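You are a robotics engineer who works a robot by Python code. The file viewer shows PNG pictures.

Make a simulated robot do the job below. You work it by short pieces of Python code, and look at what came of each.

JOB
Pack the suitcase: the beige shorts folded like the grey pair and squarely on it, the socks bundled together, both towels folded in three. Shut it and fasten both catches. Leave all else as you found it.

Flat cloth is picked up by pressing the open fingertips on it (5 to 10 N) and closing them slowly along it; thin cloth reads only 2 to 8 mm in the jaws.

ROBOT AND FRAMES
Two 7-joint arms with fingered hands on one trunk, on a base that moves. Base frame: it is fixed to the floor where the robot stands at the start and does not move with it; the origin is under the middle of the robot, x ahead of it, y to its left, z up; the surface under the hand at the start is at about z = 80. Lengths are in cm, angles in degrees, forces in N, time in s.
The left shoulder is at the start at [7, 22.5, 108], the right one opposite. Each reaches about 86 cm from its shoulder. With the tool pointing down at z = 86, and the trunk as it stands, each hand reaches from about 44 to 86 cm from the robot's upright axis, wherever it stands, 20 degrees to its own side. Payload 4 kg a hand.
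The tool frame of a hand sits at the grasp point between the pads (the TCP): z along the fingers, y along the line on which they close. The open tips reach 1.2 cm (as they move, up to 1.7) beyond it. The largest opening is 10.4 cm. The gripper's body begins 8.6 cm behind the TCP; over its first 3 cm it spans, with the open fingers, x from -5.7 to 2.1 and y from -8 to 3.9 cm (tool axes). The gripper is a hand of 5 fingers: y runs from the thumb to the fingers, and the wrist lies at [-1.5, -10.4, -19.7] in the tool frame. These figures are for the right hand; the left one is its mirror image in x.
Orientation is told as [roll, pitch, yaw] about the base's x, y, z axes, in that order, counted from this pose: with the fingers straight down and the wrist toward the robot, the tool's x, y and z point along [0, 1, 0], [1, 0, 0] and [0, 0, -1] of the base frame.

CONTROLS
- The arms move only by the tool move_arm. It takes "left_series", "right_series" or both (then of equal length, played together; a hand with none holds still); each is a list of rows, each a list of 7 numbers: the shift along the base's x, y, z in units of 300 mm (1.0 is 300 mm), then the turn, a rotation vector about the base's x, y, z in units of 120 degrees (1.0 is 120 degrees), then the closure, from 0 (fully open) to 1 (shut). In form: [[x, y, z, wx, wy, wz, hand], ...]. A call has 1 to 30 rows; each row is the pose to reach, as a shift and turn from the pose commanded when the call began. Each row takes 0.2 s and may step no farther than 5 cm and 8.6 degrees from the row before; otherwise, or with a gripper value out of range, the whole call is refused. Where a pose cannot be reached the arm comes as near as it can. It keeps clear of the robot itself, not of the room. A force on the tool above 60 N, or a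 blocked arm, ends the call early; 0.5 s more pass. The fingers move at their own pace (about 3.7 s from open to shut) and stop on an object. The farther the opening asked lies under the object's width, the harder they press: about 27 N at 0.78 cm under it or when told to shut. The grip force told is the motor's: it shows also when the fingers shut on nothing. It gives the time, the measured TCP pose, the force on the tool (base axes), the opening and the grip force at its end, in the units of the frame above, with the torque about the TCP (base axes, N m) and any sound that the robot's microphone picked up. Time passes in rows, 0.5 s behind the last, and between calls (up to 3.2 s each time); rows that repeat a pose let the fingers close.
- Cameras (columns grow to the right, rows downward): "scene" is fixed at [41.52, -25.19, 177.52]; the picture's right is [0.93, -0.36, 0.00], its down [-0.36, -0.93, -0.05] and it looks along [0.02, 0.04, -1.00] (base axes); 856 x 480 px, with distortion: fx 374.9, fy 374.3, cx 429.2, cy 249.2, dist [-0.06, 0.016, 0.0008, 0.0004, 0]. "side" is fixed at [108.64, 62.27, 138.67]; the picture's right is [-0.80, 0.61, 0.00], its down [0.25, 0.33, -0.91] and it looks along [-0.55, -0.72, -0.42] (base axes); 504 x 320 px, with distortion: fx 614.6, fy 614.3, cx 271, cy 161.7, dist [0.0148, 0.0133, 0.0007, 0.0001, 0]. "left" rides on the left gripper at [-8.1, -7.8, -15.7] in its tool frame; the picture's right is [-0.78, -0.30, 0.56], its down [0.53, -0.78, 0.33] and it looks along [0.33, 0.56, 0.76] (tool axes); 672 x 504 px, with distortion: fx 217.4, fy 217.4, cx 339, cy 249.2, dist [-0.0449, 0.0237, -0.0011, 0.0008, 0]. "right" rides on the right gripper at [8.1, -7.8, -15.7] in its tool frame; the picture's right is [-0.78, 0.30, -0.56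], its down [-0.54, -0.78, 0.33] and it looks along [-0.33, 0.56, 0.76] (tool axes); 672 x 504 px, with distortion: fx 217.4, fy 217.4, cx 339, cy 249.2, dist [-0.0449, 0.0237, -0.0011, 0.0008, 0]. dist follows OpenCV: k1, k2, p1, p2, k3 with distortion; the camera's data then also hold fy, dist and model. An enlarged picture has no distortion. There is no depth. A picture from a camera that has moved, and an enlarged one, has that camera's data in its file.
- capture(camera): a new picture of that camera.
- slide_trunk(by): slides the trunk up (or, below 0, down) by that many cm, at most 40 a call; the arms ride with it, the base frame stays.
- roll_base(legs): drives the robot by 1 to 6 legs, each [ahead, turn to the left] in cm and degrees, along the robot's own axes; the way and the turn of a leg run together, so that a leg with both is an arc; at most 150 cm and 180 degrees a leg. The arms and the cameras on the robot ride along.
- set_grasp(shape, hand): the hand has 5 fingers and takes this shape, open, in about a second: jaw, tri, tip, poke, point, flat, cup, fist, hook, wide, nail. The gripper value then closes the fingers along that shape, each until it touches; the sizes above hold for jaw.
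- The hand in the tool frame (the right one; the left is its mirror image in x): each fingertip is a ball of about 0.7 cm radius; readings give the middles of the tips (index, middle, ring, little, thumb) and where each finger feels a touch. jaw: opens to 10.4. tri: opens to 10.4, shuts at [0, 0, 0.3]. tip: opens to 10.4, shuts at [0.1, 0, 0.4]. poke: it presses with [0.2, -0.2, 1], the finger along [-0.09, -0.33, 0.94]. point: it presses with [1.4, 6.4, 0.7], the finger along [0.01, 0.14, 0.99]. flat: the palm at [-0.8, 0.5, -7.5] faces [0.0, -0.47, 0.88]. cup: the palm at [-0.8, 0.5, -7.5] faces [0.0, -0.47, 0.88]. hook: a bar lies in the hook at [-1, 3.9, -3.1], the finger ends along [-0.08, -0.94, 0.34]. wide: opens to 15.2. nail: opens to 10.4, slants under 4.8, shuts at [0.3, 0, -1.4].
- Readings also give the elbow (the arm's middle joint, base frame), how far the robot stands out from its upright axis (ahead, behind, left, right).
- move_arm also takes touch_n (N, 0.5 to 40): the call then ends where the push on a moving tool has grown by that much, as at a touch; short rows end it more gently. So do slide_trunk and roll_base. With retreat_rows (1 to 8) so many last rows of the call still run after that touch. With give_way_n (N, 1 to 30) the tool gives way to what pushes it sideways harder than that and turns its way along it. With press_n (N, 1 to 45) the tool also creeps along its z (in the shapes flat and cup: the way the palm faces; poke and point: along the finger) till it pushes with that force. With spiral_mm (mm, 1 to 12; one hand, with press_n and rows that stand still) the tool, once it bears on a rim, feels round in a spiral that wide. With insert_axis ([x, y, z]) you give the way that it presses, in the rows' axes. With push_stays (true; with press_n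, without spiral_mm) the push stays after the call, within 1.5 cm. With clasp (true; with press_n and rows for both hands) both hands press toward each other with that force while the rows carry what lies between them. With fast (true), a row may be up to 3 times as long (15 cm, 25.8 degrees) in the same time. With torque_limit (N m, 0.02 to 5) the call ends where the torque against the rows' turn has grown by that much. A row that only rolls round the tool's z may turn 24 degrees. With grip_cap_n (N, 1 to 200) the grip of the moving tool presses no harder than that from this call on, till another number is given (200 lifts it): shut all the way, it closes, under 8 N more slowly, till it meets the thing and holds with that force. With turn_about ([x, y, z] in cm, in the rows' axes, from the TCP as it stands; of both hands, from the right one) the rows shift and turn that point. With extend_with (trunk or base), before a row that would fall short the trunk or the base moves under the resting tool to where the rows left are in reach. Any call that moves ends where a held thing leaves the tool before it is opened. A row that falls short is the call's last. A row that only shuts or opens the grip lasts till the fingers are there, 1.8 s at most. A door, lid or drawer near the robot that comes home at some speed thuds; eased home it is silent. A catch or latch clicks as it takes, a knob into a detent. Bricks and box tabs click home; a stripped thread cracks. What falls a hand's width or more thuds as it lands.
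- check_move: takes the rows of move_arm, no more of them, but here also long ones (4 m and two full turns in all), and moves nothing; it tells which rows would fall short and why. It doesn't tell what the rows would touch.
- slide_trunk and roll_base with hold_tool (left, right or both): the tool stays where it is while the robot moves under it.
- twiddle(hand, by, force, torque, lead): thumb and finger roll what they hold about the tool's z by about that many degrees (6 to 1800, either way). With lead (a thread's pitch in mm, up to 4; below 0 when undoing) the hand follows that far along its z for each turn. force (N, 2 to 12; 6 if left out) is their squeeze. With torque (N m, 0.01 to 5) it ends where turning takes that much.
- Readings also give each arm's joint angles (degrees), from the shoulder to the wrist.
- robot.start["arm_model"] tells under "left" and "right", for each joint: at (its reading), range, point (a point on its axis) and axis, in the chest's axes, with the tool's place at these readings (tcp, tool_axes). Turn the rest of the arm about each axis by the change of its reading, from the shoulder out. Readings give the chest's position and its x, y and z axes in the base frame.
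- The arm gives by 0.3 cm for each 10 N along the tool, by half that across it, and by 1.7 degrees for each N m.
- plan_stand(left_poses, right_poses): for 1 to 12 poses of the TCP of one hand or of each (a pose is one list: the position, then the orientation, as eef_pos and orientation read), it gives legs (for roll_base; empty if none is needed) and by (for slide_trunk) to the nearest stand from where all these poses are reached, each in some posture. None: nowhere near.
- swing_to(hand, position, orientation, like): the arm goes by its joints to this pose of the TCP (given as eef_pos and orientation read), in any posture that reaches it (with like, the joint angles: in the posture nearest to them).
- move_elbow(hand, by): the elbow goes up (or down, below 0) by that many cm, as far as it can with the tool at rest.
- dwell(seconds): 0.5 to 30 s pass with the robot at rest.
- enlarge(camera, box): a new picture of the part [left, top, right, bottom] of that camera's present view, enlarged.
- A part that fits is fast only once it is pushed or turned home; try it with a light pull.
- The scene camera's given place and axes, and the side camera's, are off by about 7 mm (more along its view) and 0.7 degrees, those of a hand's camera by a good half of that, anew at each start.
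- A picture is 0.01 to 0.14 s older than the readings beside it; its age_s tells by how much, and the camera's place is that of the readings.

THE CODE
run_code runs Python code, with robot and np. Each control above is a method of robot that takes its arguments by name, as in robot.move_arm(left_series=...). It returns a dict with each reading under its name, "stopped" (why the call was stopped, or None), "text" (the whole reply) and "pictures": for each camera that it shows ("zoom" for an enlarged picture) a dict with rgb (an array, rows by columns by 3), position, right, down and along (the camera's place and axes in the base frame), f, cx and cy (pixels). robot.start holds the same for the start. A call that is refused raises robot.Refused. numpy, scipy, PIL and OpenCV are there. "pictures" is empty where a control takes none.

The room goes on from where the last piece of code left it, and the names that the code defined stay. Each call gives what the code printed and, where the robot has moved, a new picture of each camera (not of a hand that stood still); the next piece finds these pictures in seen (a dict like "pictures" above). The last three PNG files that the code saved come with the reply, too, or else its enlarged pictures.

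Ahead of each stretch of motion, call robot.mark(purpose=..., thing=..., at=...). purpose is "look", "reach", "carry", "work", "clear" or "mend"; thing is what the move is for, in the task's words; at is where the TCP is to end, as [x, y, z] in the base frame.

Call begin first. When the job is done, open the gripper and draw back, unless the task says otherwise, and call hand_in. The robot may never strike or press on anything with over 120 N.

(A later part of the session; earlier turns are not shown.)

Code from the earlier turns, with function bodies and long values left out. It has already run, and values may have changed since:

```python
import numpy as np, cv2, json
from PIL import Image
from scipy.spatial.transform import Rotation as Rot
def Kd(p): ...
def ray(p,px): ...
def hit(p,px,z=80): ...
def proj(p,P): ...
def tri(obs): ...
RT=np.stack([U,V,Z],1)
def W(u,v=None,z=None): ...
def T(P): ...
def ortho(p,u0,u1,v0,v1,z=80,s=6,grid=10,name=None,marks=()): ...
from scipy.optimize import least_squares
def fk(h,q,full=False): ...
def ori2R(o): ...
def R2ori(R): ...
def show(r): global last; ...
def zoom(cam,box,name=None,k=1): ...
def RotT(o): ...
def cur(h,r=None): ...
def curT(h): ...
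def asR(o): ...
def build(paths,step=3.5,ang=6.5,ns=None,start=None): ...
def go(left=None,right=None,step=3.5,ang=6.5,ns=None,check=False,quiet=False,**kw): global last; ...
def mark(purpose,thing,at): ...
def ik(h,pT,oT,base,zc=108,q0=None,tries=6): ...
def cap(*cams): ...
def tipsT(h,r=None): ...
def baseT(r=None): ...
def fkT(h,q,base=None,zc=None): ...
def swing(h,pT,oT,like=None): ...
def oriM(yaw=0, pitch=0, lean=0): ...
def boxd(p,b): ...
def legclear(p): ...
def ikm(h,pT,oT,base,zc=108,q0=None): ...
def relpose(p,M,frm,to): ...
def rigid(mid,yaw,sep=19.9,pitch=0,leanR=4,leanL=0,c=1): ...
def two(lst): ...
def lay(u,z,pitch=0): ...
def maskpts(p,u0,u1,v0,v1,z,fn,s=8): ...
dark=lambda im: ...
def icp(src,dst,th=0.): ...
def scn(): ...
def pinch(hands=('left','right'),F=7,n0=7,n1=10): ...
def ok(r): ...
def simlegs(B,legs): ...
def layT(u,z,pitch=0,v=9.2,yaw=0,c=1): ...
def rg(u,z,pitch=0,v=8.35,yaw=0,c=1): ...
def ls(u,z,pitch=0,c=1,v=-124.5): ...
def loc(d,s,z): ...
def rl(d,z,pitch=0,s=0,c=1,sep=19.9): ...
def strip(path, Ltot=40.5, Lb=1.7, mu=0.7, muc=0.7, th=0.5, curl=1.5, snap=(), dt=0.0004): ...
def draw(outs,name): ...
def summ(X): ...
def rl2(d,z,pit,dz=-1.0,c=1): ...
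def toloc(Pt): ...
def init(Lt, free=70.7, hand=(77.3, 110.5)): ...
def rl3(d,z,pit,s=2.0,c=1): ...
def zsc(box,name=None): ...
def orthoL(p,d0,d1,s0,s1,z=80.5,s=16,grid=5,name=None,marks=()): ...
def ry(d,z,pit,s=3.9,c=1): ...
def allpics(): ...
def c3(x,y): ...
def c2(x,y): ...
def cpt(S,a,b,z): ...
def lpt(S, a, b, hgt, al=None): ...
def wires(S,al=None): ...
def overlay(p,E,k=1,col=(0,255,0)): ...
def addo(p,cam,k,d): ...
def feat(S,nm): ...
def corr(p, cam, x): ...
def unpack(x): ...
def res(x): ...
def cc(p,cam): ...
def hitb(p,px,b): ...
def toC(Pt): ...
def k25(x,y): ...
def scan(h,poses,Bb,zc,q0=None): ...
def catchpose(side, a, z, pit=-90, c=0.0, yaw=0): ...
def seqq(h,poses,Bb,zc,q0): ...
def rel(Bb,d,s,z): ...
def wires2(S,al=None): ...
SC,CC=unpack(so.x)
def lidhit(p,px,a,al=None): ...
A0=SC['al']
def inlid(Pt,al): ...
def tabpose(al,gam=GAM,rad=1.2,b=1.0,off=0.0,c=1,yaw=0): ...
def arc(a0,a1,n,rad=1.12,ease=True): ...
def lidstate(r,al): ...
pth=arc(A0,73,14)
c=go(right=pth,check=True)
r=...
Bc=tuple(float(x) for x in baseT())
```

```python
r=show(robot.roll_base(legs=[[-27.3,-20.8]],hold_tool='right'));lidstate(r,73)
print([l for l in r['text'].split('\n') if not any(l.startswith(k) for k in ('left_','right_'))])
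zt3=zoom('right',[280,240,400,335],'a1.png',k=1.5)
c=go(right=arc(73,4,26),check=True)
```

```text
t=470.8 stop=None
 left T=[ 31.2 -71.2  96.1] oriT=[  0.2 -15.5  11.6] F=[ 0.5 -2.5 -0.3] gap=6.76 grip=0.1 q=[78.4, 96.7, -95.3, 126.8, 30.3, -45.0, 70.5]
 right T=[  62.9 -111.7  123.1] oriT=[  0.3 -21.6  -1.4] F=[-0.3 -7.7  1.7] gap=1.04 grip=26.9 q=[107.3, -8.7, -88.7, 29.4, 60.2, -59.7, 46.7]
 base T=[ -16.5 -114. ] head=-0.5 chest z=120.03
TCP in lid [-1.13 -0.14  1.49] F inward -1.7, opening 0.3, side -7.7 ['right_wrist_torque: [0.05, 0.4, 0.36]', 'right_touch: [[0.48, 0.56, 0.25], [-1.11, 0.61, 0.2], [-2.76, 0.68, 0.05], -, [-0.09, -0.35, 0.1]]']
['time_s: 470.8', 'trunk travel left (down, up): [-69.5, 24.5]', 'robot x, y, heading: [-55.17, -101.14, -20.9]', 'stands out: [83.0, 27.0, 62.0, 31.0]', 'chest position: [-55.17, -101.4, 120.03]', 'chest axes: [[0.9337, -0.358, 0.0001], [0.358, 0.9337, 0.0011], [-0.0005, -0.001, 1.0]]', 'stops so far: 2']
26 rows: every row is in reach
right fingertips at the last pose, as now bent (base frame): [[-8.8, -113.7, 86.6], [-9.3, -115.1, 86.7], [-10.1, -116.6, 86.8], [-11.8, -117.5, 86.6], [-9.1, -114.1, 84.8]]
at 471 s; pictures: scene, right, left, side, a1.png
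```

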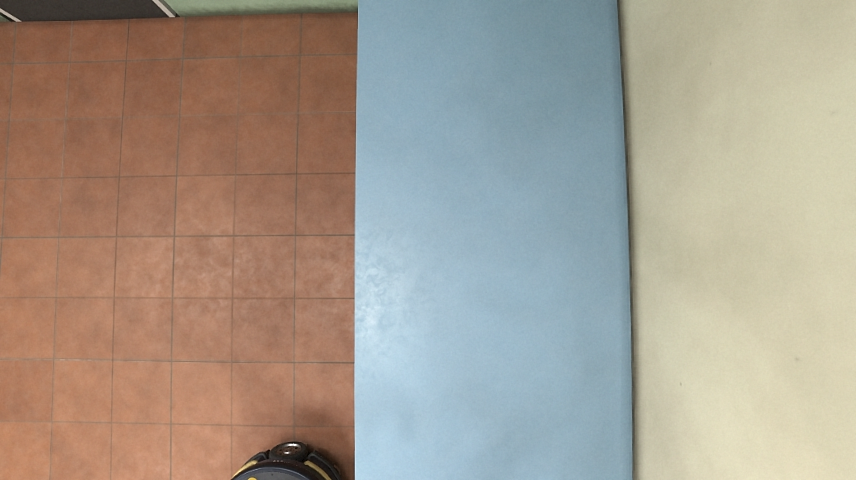

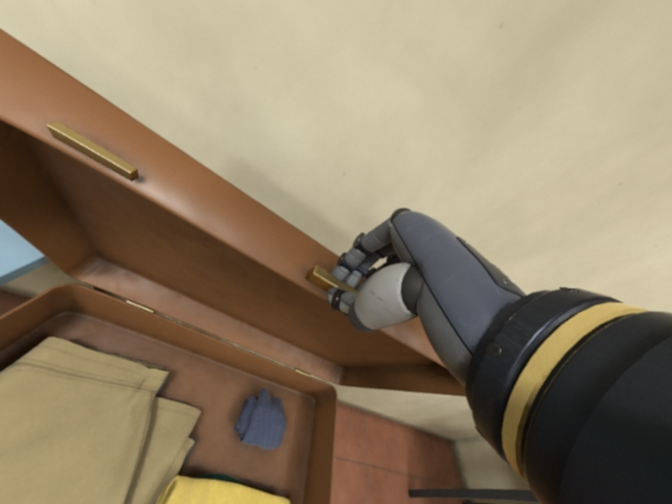

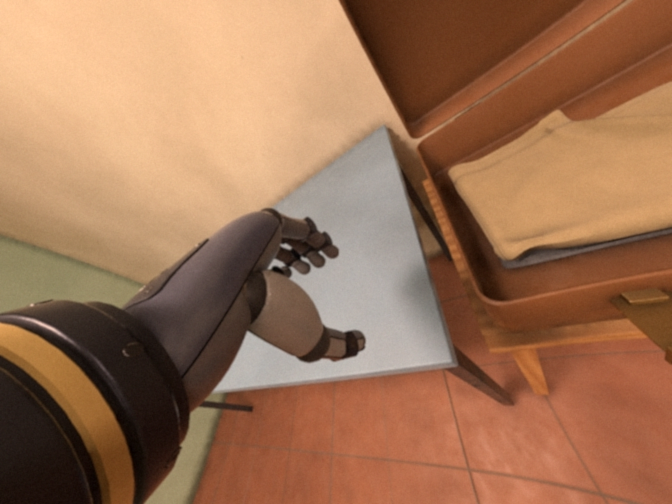

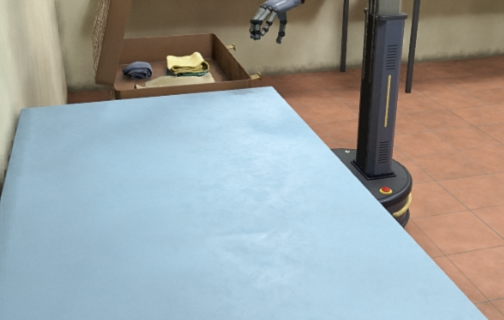

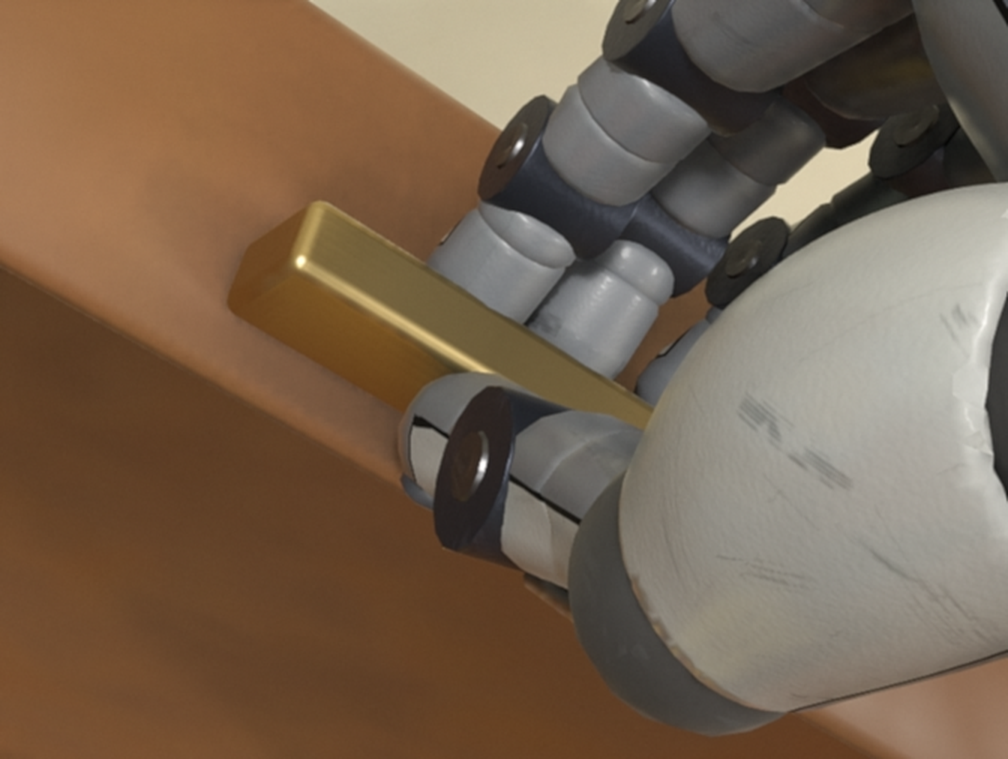

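```python
PD=cap('left','right');zside2=zoom('side',[50,0,290,130],None)
E=wires2(SC,73)
Image.fromarray(overlay(cc(zside2,'side'),E,2.5)).save('a1.png');Image.fromarray(overlay(cc(PD['left'],'left'),E,2)).save('a2.png');Image.fromarray(overlay(cc(PD['right'],'right'),E,2)).save('a3.png')
```

```text
at 471 s; pictures: a1.png, a2.png, a3.png
```

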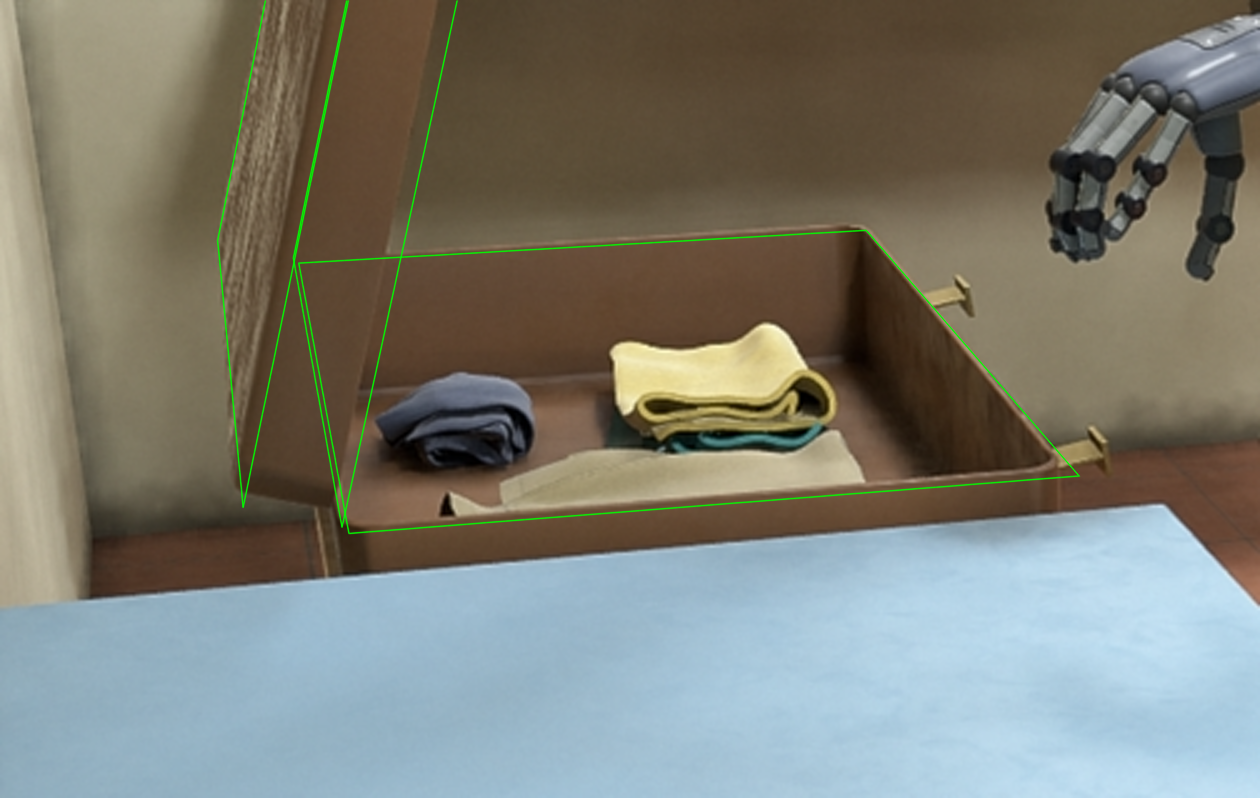

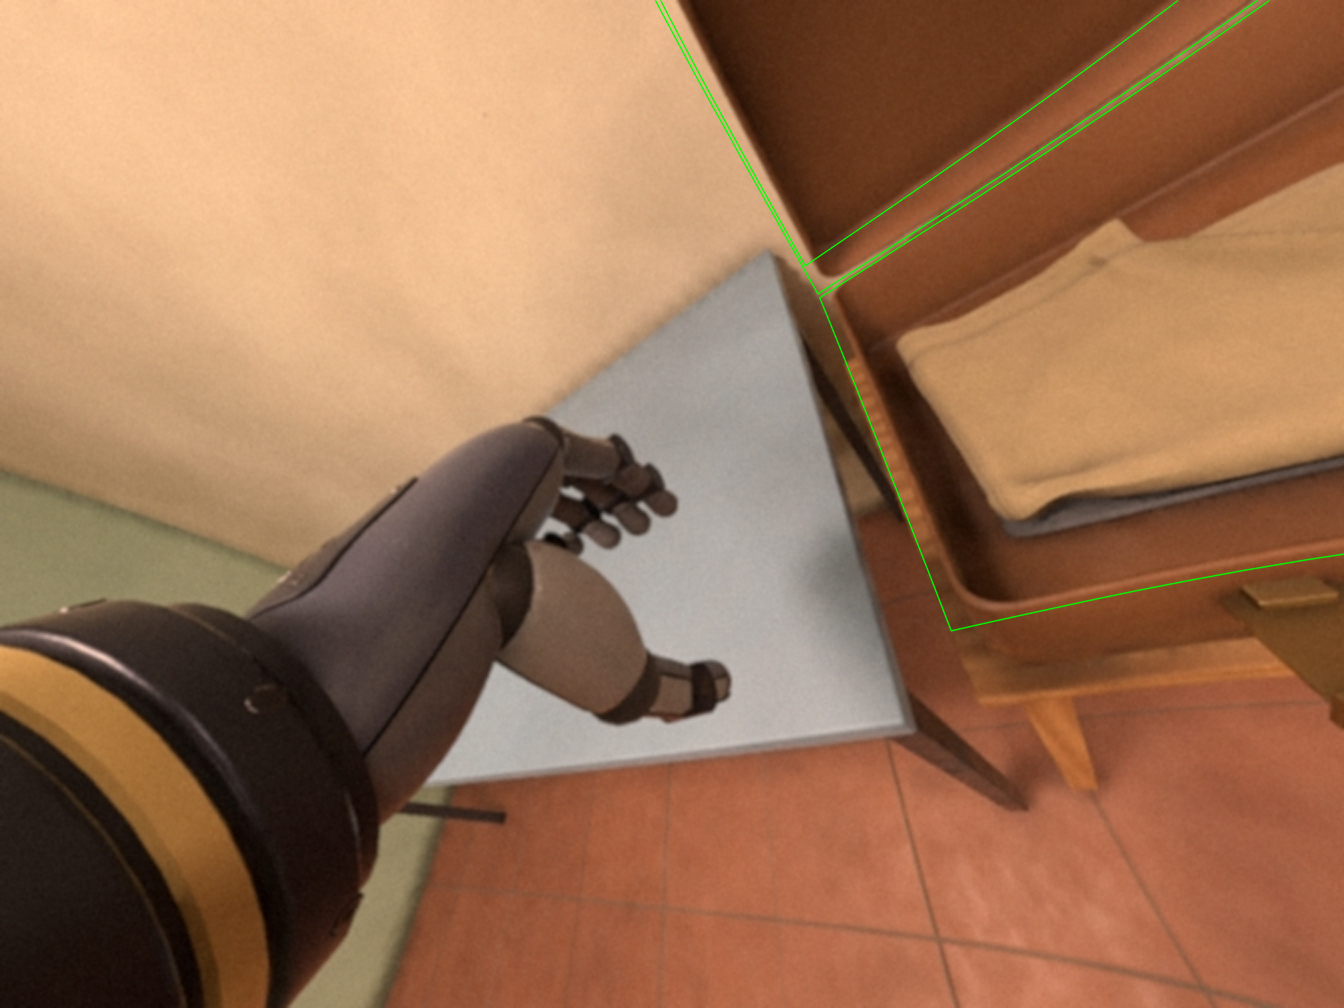

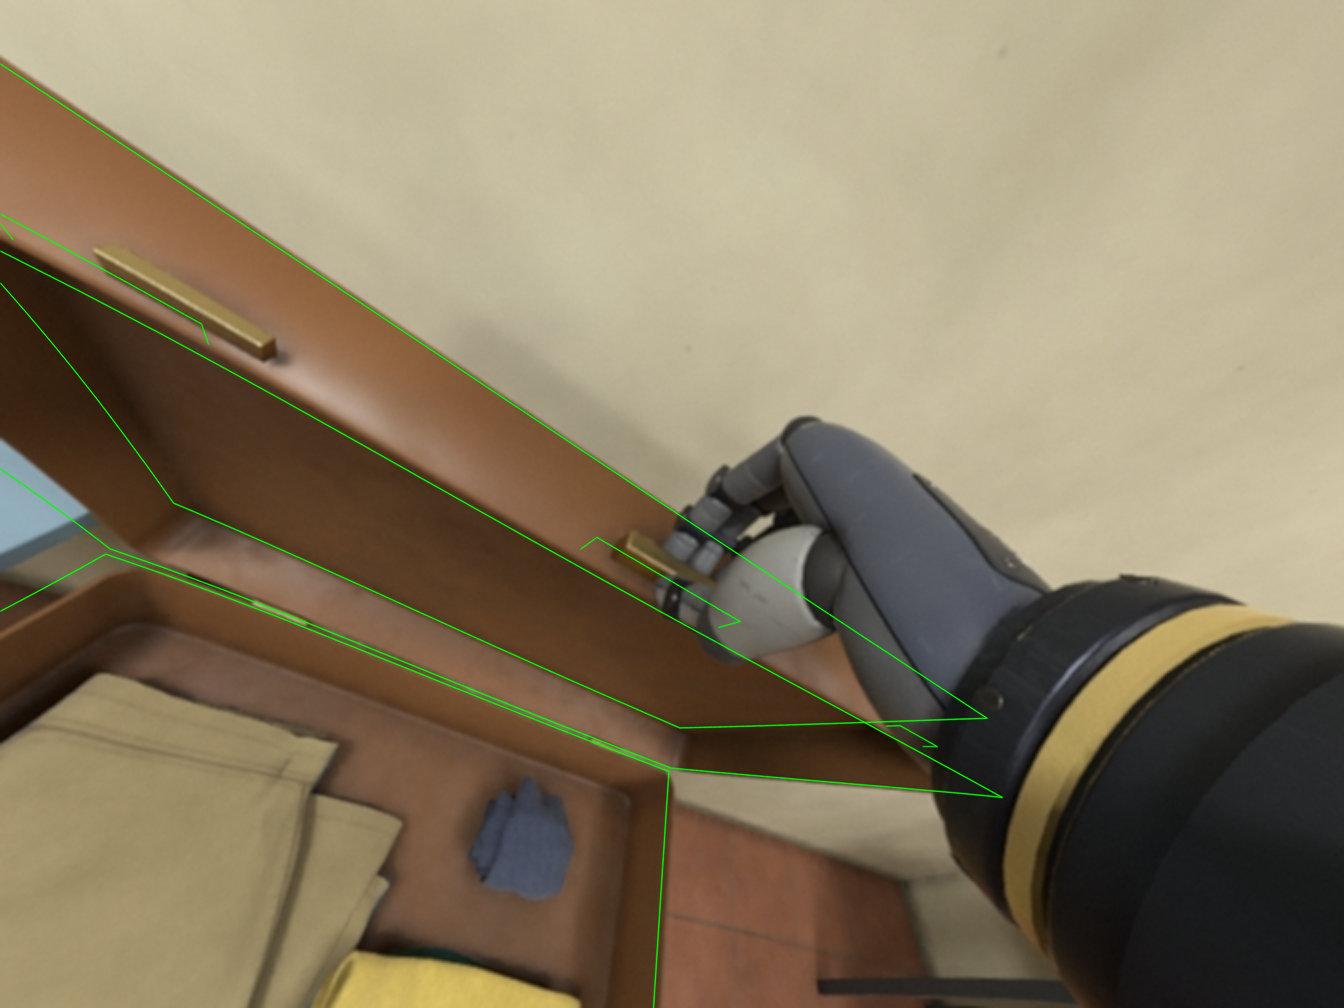

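```python
SC0=dict(SC)
def refit(obs,keys2=('uf','vc','psi','al'),al0=None):
    S_=dict(SC)
    if al0 is not None: S_['al']=al0
    L=[]
    for p,cam,k,d in obs:
        q=cc(p,cam)
        for nm,pts in d.items():
            for x,y in pts:
                r_=ray(q,((x+0.5)/k-0.5,(y+0.5)/k-0.5))[0];L.append((q['position'],r_/np.linalg.norm(r_),nm,0.0008 if cam=='side' else 0.004))
    def f(x):
        S=dict(S_);S.update(zip(keys2,x));r=[]
        for o,d,nm,sg in L:
            ft=[W(q) for q in feat(S,nm)]
            if len(ft)==2: n=np.cross(ft[0]-o,ft[1]-o);r.append(n@d/np.linalg.norm(n)/sg)
            else: w=ft[0]-o;r+=list(np.cross(w/np.linalg.norm(w),d)/sg)
        return np.array(r)
    s=least_squares(f,[S_[k] for k in keys2],loss='soft_l1');S_.update(zip(keys2,s.x));print(dict(zip(keys2,s.x.round(2))),'rms',np.sqrt(np.mean(s.fun**2)).round(2));return S_
SC=refit([(zside2,'side',2.5,dict(BR=[(420,251),(600,241),(840,226)],BF=[(880,246),(1045,449)],BL=[(400,523),(1010,471)],LL=[(436,3),(345,440)])),
 (PD['left'],'left',2,dict(LL=[(678,3),(805,243)],BL=[(840,305),(950,565)],BF=[(1020,612),(1200,572),(1340,548)],H=[(900,240),(1240,12)])),
 (PD['right'],'right',2,dict(H=[(280,612),(612,748)],BR=[(672,830),(660,1000)],kLL=[(97,251)],kLR=[(266,348)],tL=[(629,543)]))],al0=73)
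PSI=SC['psi'];print({k:round(float(SC0[k]),2) for k in ('uf','vc','psi')})
print(inlid(curT('right')[0],SC['al']).round(2),[inlid(t,SC['al']).round(2).tolist() for t in tipsT('right')])
E=wires2(SC)
Image.fromarray(overlay(cc(zside2,'side'),E,2.5)).save('a1.png');Image.fromarray(np.hstack([overlay(cc(PD['left'],'left'),E,1),overlay(cc(PD['right'],'right'),E,1)])).save('a2.png')
```

```text
{'uf': np.float64(32.23), 'vc': np.float64(-112.38), 'psi': np.float64(-0.91), 'al': np.float64(73.39)} rms 0.98
{'uf': 32.05, 'vc': -111.18, 'psi': -0.69}
[-1.2   1.17  1.  ] [[-0.97, 1.63, 2.02], [-1.08, 0.08, 2.17], [-1.18, -1.67, 2.21], [-2.52, -3.0, 1.86], [-1.04, 1.08, 0.19]]
at 471 s; pictures: a1.png, a2.png
```

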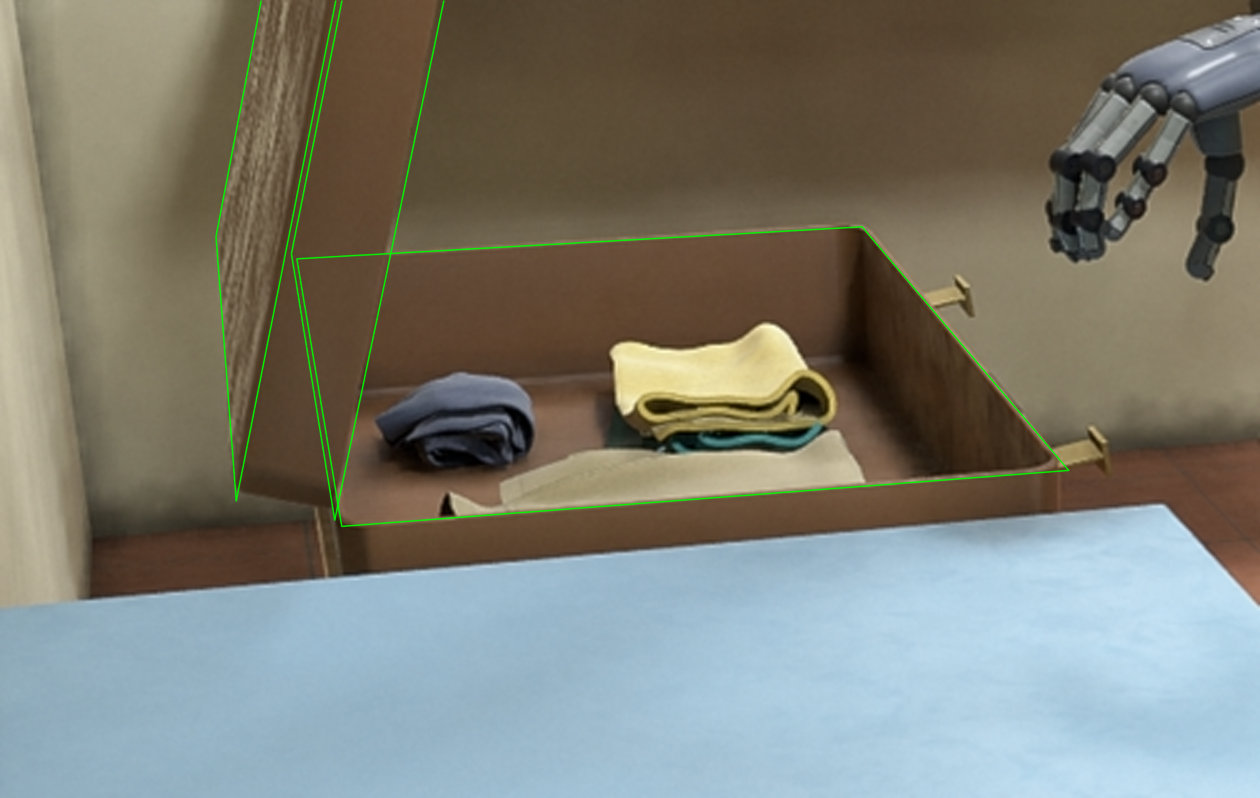

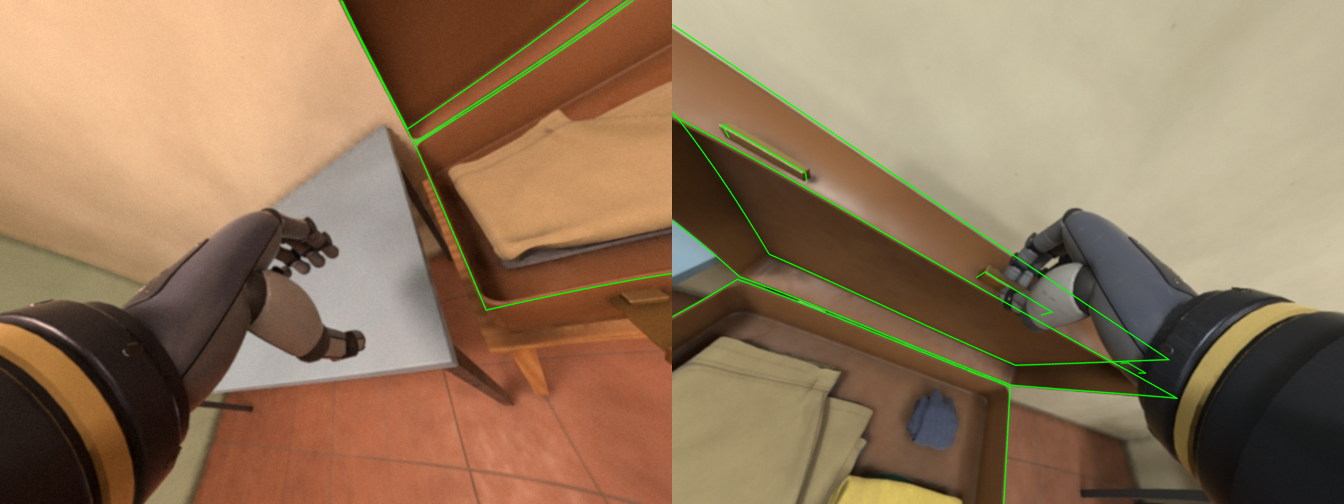

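```python
def arc(a0,a1,n,rad=1.15,b=0.9,off=-0.1):
    t=np.linspace(0,1,n+1)[1:];t=0.45*t+0.55*(0.5-0.5*np.cos(np.pi*t))
    return [tabpose(a0+(a1-a0)*x,rad=rad,off=off,b=b) for x in t]
pth=arc(72.9,3.5,30)
c=go(right=pth,check=True)
if 'every row' in c['text']:
    mark('work','suitcase lid, shut it',tabpose(0)[0])
    r=ok(go(right=pth));lidstate(r,3.5)
    zt3=zoom('right',[280,240,400,335],'a1.png',k=1.5);zs3=zoom('side',[50,0,290,130],'a2.png',k=2)
```

```text
30 rows: every row is in reach
right fingertips at the last pose, as now bent (base frame): [[-9.1, -115.0, 86.2], [-9.7, -116.4, 86.3], [-10.5, -117.9, 86.4], [-12.2, -118.7, 86.2], [-9.4, -115.4, 84.4]]
t=477.1 stop=None
 left T=[ 31.2 -71.   96.1] oriT=[  0.1 -15.5  11.6] F=[-0.  -1.7  0.5] gap=6.76 grip=0.2 q=[79.5, 96.7, -96.3, 126.8, 30.3, -45.1, 70.4]
 right T=[  30.9 -111.    85.3] oriT=[ 176.5  -88.7 -176.9] F=[-3.2  7.9 -3.4] gap=1.0 grip=26.9 q=[33.9, 4.5, -106.3, 66.0, -87.3, -107.0, 118.5]
 base T=[ -16.5 -114. ] head=-0.5 chest z=120.08
 >> right joints allow a turn about the tool's z of: [40.0, -230.0] | stops so far: 2
TCP in lid [-1.52  1.31  1.31] F inward -3.2, opening -3.6, side 7.9 ['right_wrist_torque: [-0.25, 0.01, -0.01]', 'right_touch: [[0.05, 0.6, 0.21], [-1.12, 0.59, 0.18], [-2.79, 0.63, -0.03], -, [-0.1, -0.52, 0.16]]']
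at 477 s; pictures: scene, right, side, a1.png, a2.png
```

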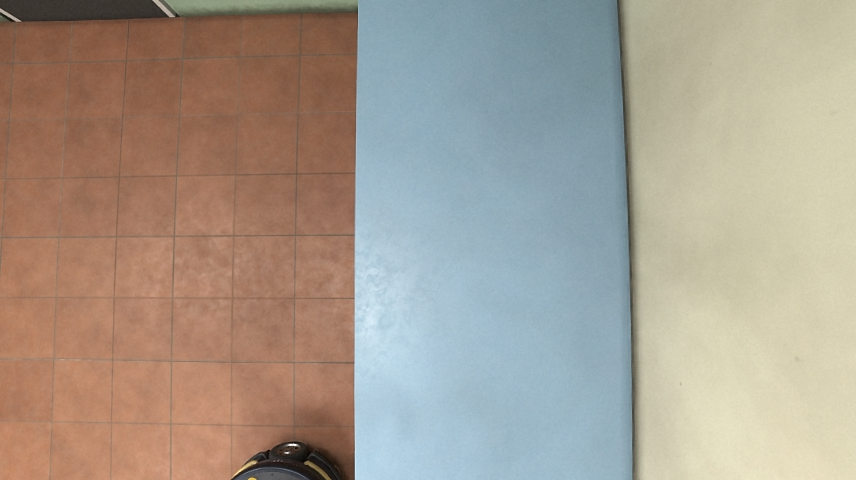

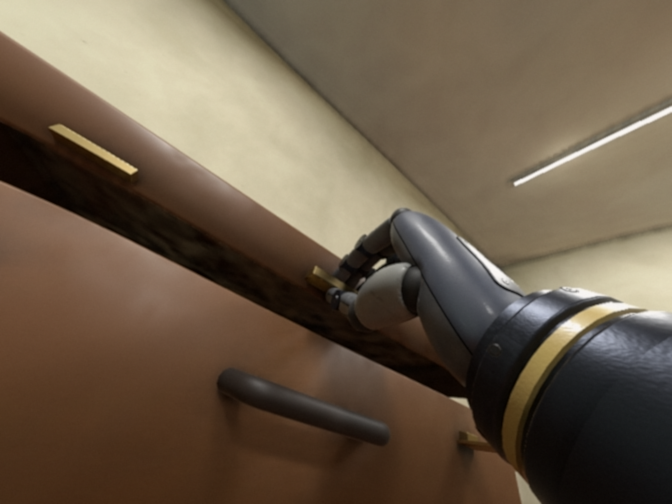

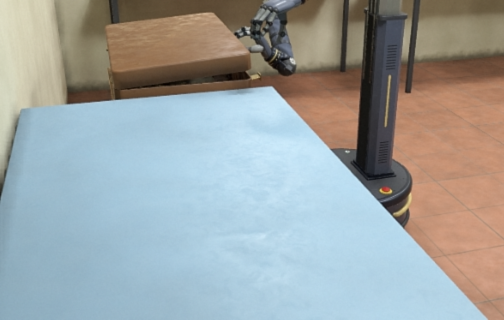

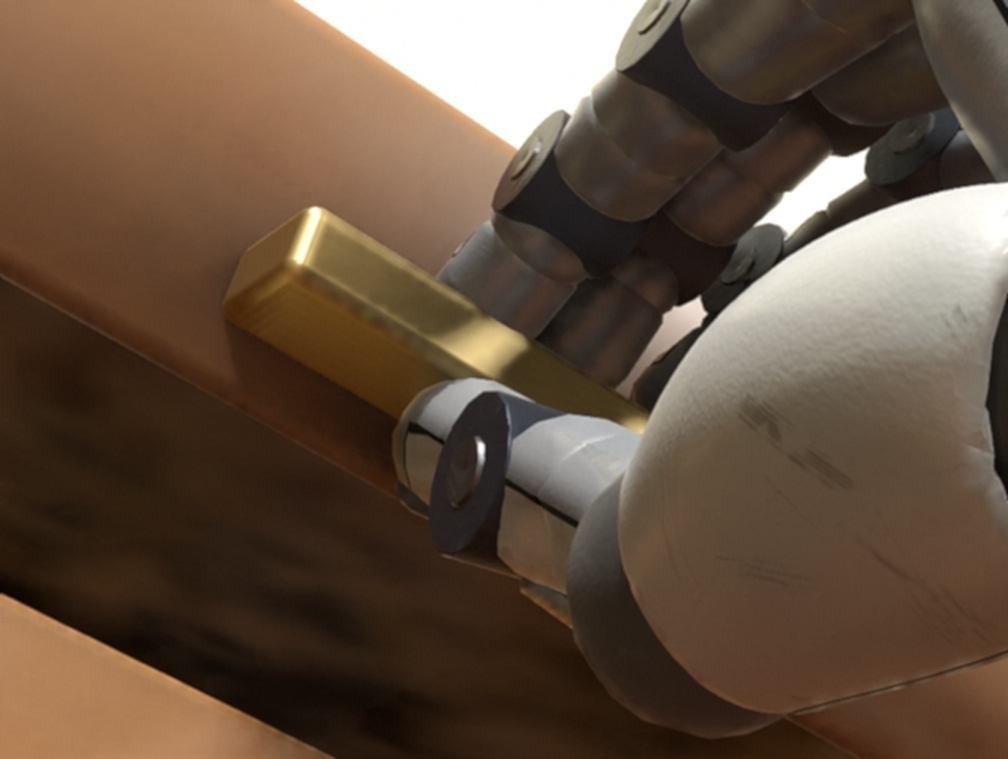

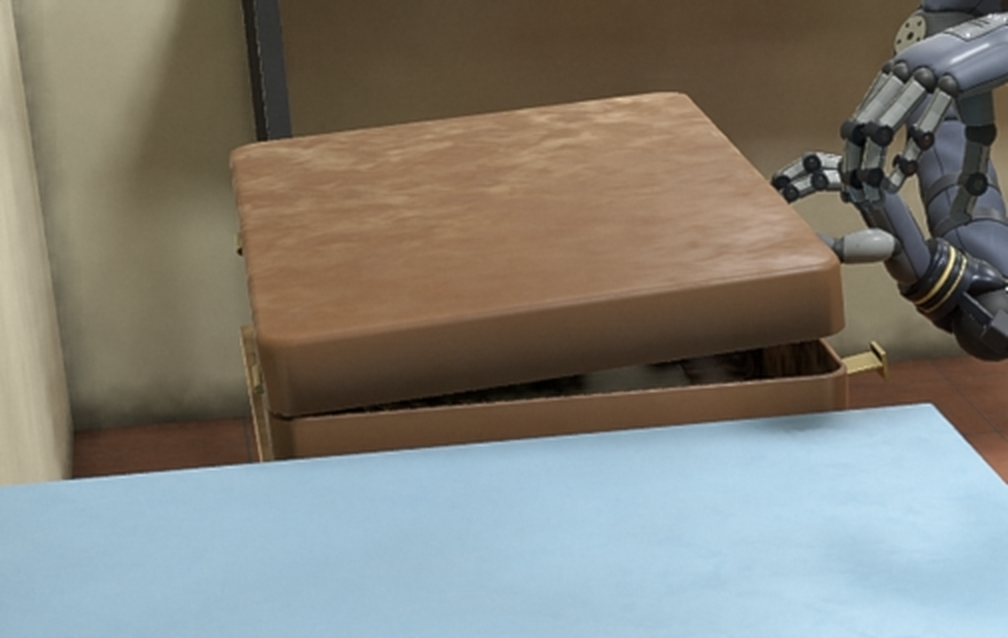

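```python
def curM(h): 
    p_,R_=cur(h);return T(p_),RT.T@R_
p0,M0=curM('right');hp=cpt(SC,SC['D']+SC['hu'],0,SC['zr']+SC['hz']);ax=cpt(SC,0,1,0)-cpt(SC,0,0,0)
def swingpose(da,dv=0.0):
    Rm=Rot.from_rotvec(ax*np.radians(da)).as_matrix();return (hp+Rm@(p0-hp)+[0,dv,0],Rm@M0,1.0)
print(swingpose(-3.5)[0])
r=go(right=[swingpose(-2.5,0.15),swingpose(-4.4,0.15)],ns=[5,8],touch_n=9);lidstate(r,0)
zs3=zoom('side',[50,0,290,130],'a2.png',k=2)
```

```text
[  30.72878147 -111.04641748   82.60004422]
t=480.2 stop=None
 left T=[ 31.1 -71.1  96.1] oriT=[  0.1 -15.5  11.6] F=[ 0.6 -1.6  0.5] gap=6.76 grip=0.1 q=[79.5, 96.7, -96.4, 126.7, 30.2, -45.0, 70.5]
 right T=[  30.7 -111.    82.2] oriT=[ 178.9  -83.8 -179.4] F=[-4.1  2.1  6.5] gap=0.92 grip=27.0 q=[24.2, -1.1, -92.4, 47.6, -102.8, -104.1, 129.4]
 base T=[ -16.5 -114. ] head=-0.5 chest z=120.09
 >> right joints allow a turn about the tool's z of: [10.0, -240.0] | stops so far: 2
TCP in lid [-1.55  1.38  0.87] F inward -4.1, opening 6.5, side 2.1 ['right_wrist_torque: [-0.37, 0.24, 0.27]', 'right_touch: [[0.08, 0.54, 0.16], [-1.24, 0.63, 0.29], [-2.9, 0.75, 0.02], -, [-0.06, -0.42, 0.18]]']
at 480 s; pictures: scene, right, side, a2.png
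```

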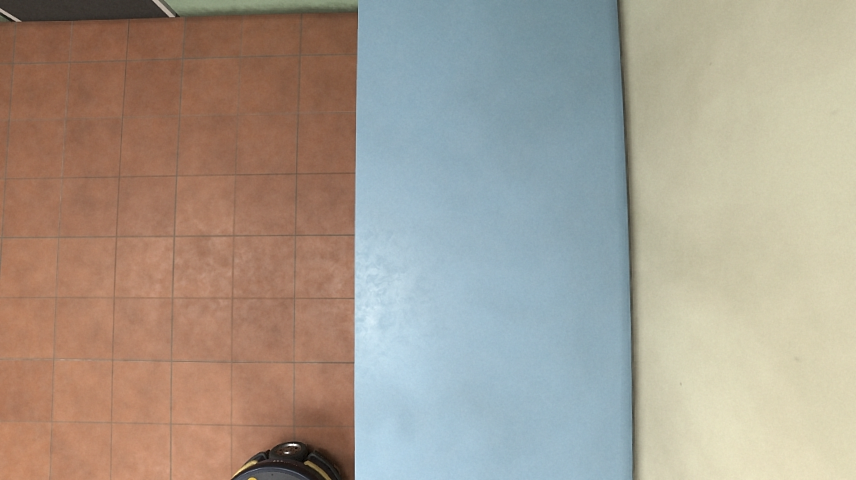

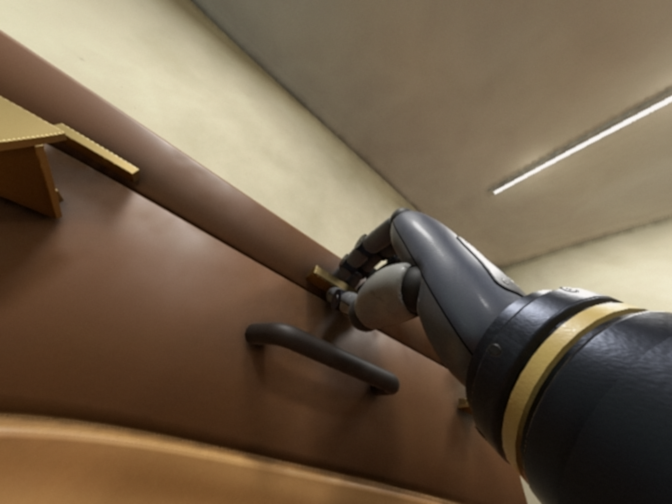

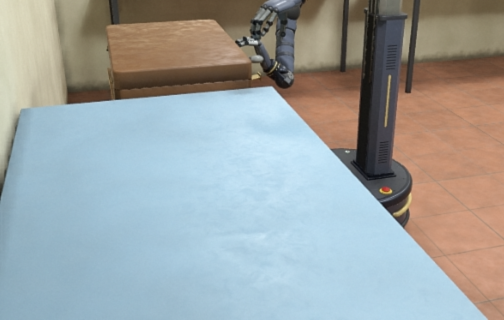

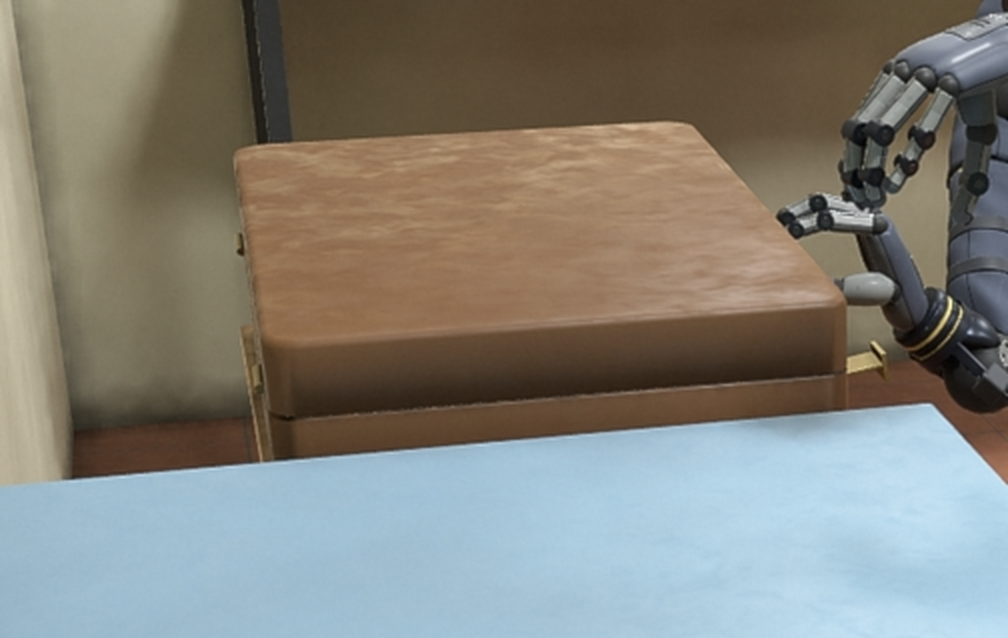

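```python
PE=cap('right','left')
zk3=zoom('right',[0,80,200,230],'a1.png',k=2);zk4=zoom('side',[236,56,278,84],'a2.png',k=2.5);zk5=zoom('left',[560,250,672,400],None)
Image.fromarray(zk5['rgb']).resize((zk5['rgb'].shape[1]*2,zk5['rgb'].shape[0]*2),Image.LANCZOS).save('a3.png')
```

```text
at 480 s; pictures: a1.png, a2.png, a3.png
```

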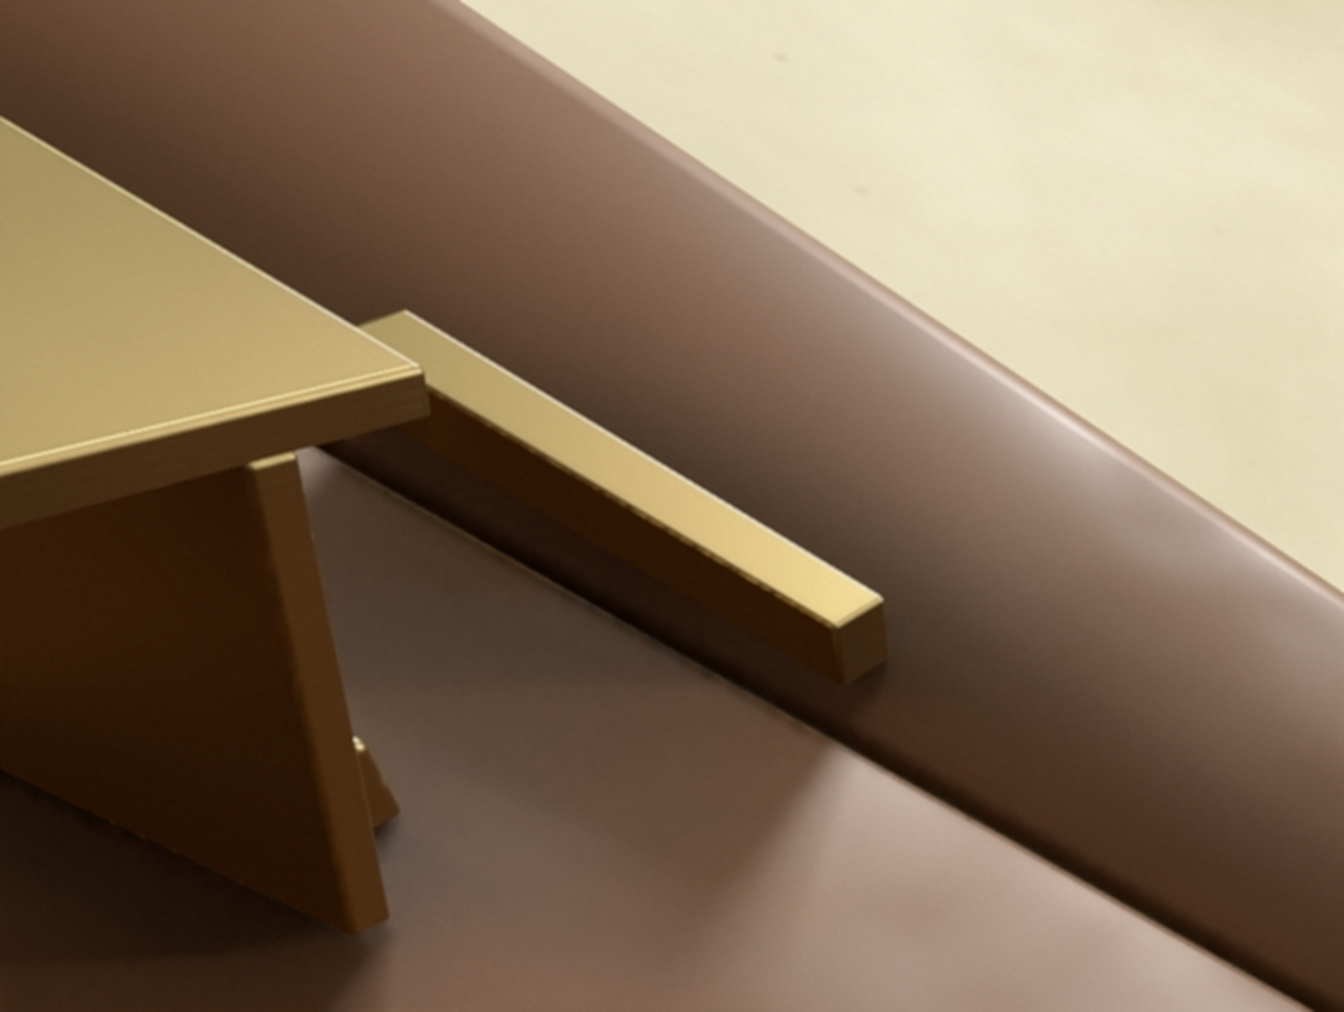

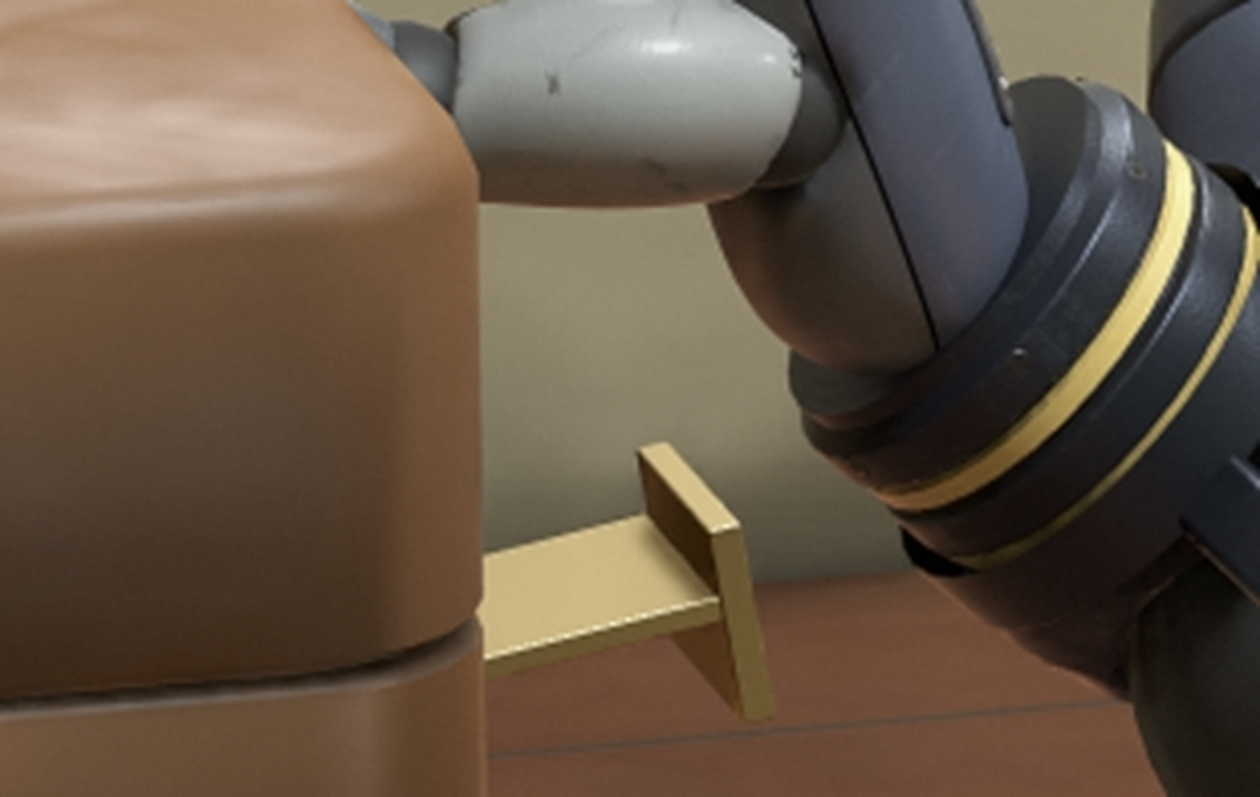

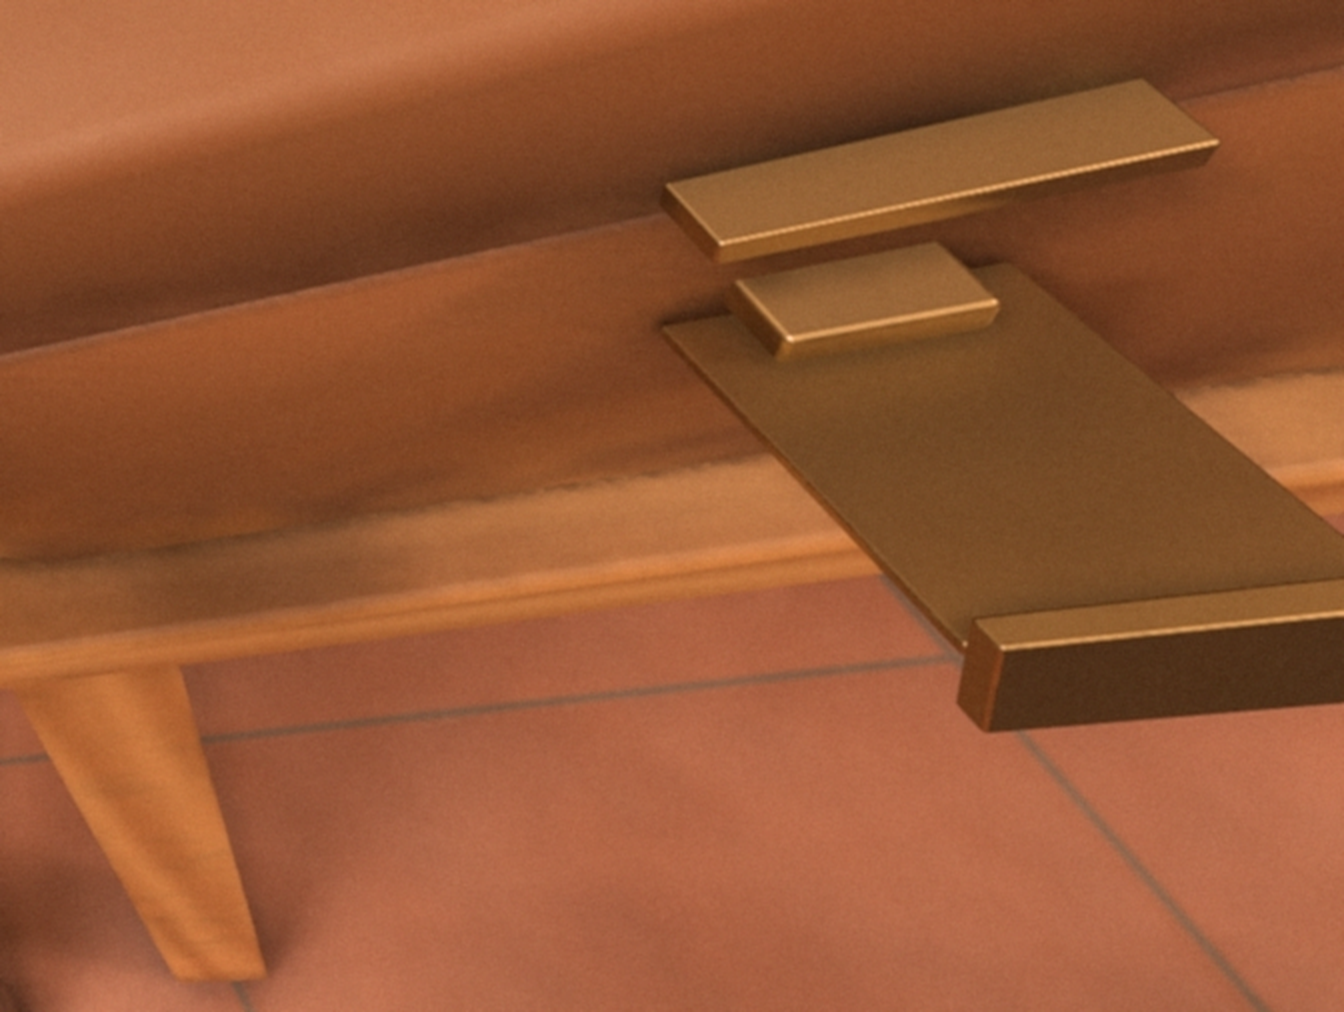

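```python
qR,qS,qL=cc(zk3,'right'),cc(zk4,'side'),cc(zk5,'left')
pts={'keeper top R':[(qR,c2(883,598)),(qL,c2(1218,143))],'keeper top L':[(qR,c2(406,311)),(qL,c2(721,246))],
'T top out R':[(qR,c2(420,367)),(qS,k25(666,443))],'T top out L':[(qL,c2(1003,649)),(qS,k25(738,526))],'T bot out L':[(qL,c2(988,730)),(qS,k25(774,716))],
'lever rear R':[(qR,c2(388,918)),(qL,c2(1010,263))],'block top R':[(qR,c2(358,741)),(qL,c2(997,303))]}
for k,o in pts.items():
    X,e=tri(o);print(k,toC(T(X)).round(2),e)
print({k:toC(hitb(qS,k25(*v),21.5))[[0,2]].round(2).tolist() for k,v in dict(tIn=(711,531),tOut=(738,526),bIn=(742,722),bOut=(774,716),lt=(718,598),lb=(721,619),lt0=(486,658),lb0=(486,678)).items()})
print(toC(curT('right')[0]))
```

```text
keeper top R [-0.95 18.25 82.47] [0.0, 0.0]
keeper top L [-0.98 22.2  82.46] [0.05, 0.05]
T top out R [-4.91 18.79 79.72] [0.09, 0.09]
T top out L [-5.02 21.88 79.7 ] [0.03, 0.03]
T bot out L [-5.42 21.86 77.4 ] [0.0, 0.0]
lever rear R [-0.17 18.51 77.78] [0.04, 0.04]
block top R [-0.96 19.28 78.7 ] [0.05, 0.05]
{'tIn': [-4.77, 79.56], 'tOut': [-5.09, 79.59], 'bIn': [-5.14, 77.24], 'bOut': [-5.52, 77.28], 'lt': [-4.85, 78.75], 'lb': [-4.89, 78.5], 'lt0': [-2.09, 78.25], 'lb0': [-2.09, 78.01]}
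[-1.54517209  1.3822433  82.16      ]
at 480 s; pictures: none, as the robot has not moved
```

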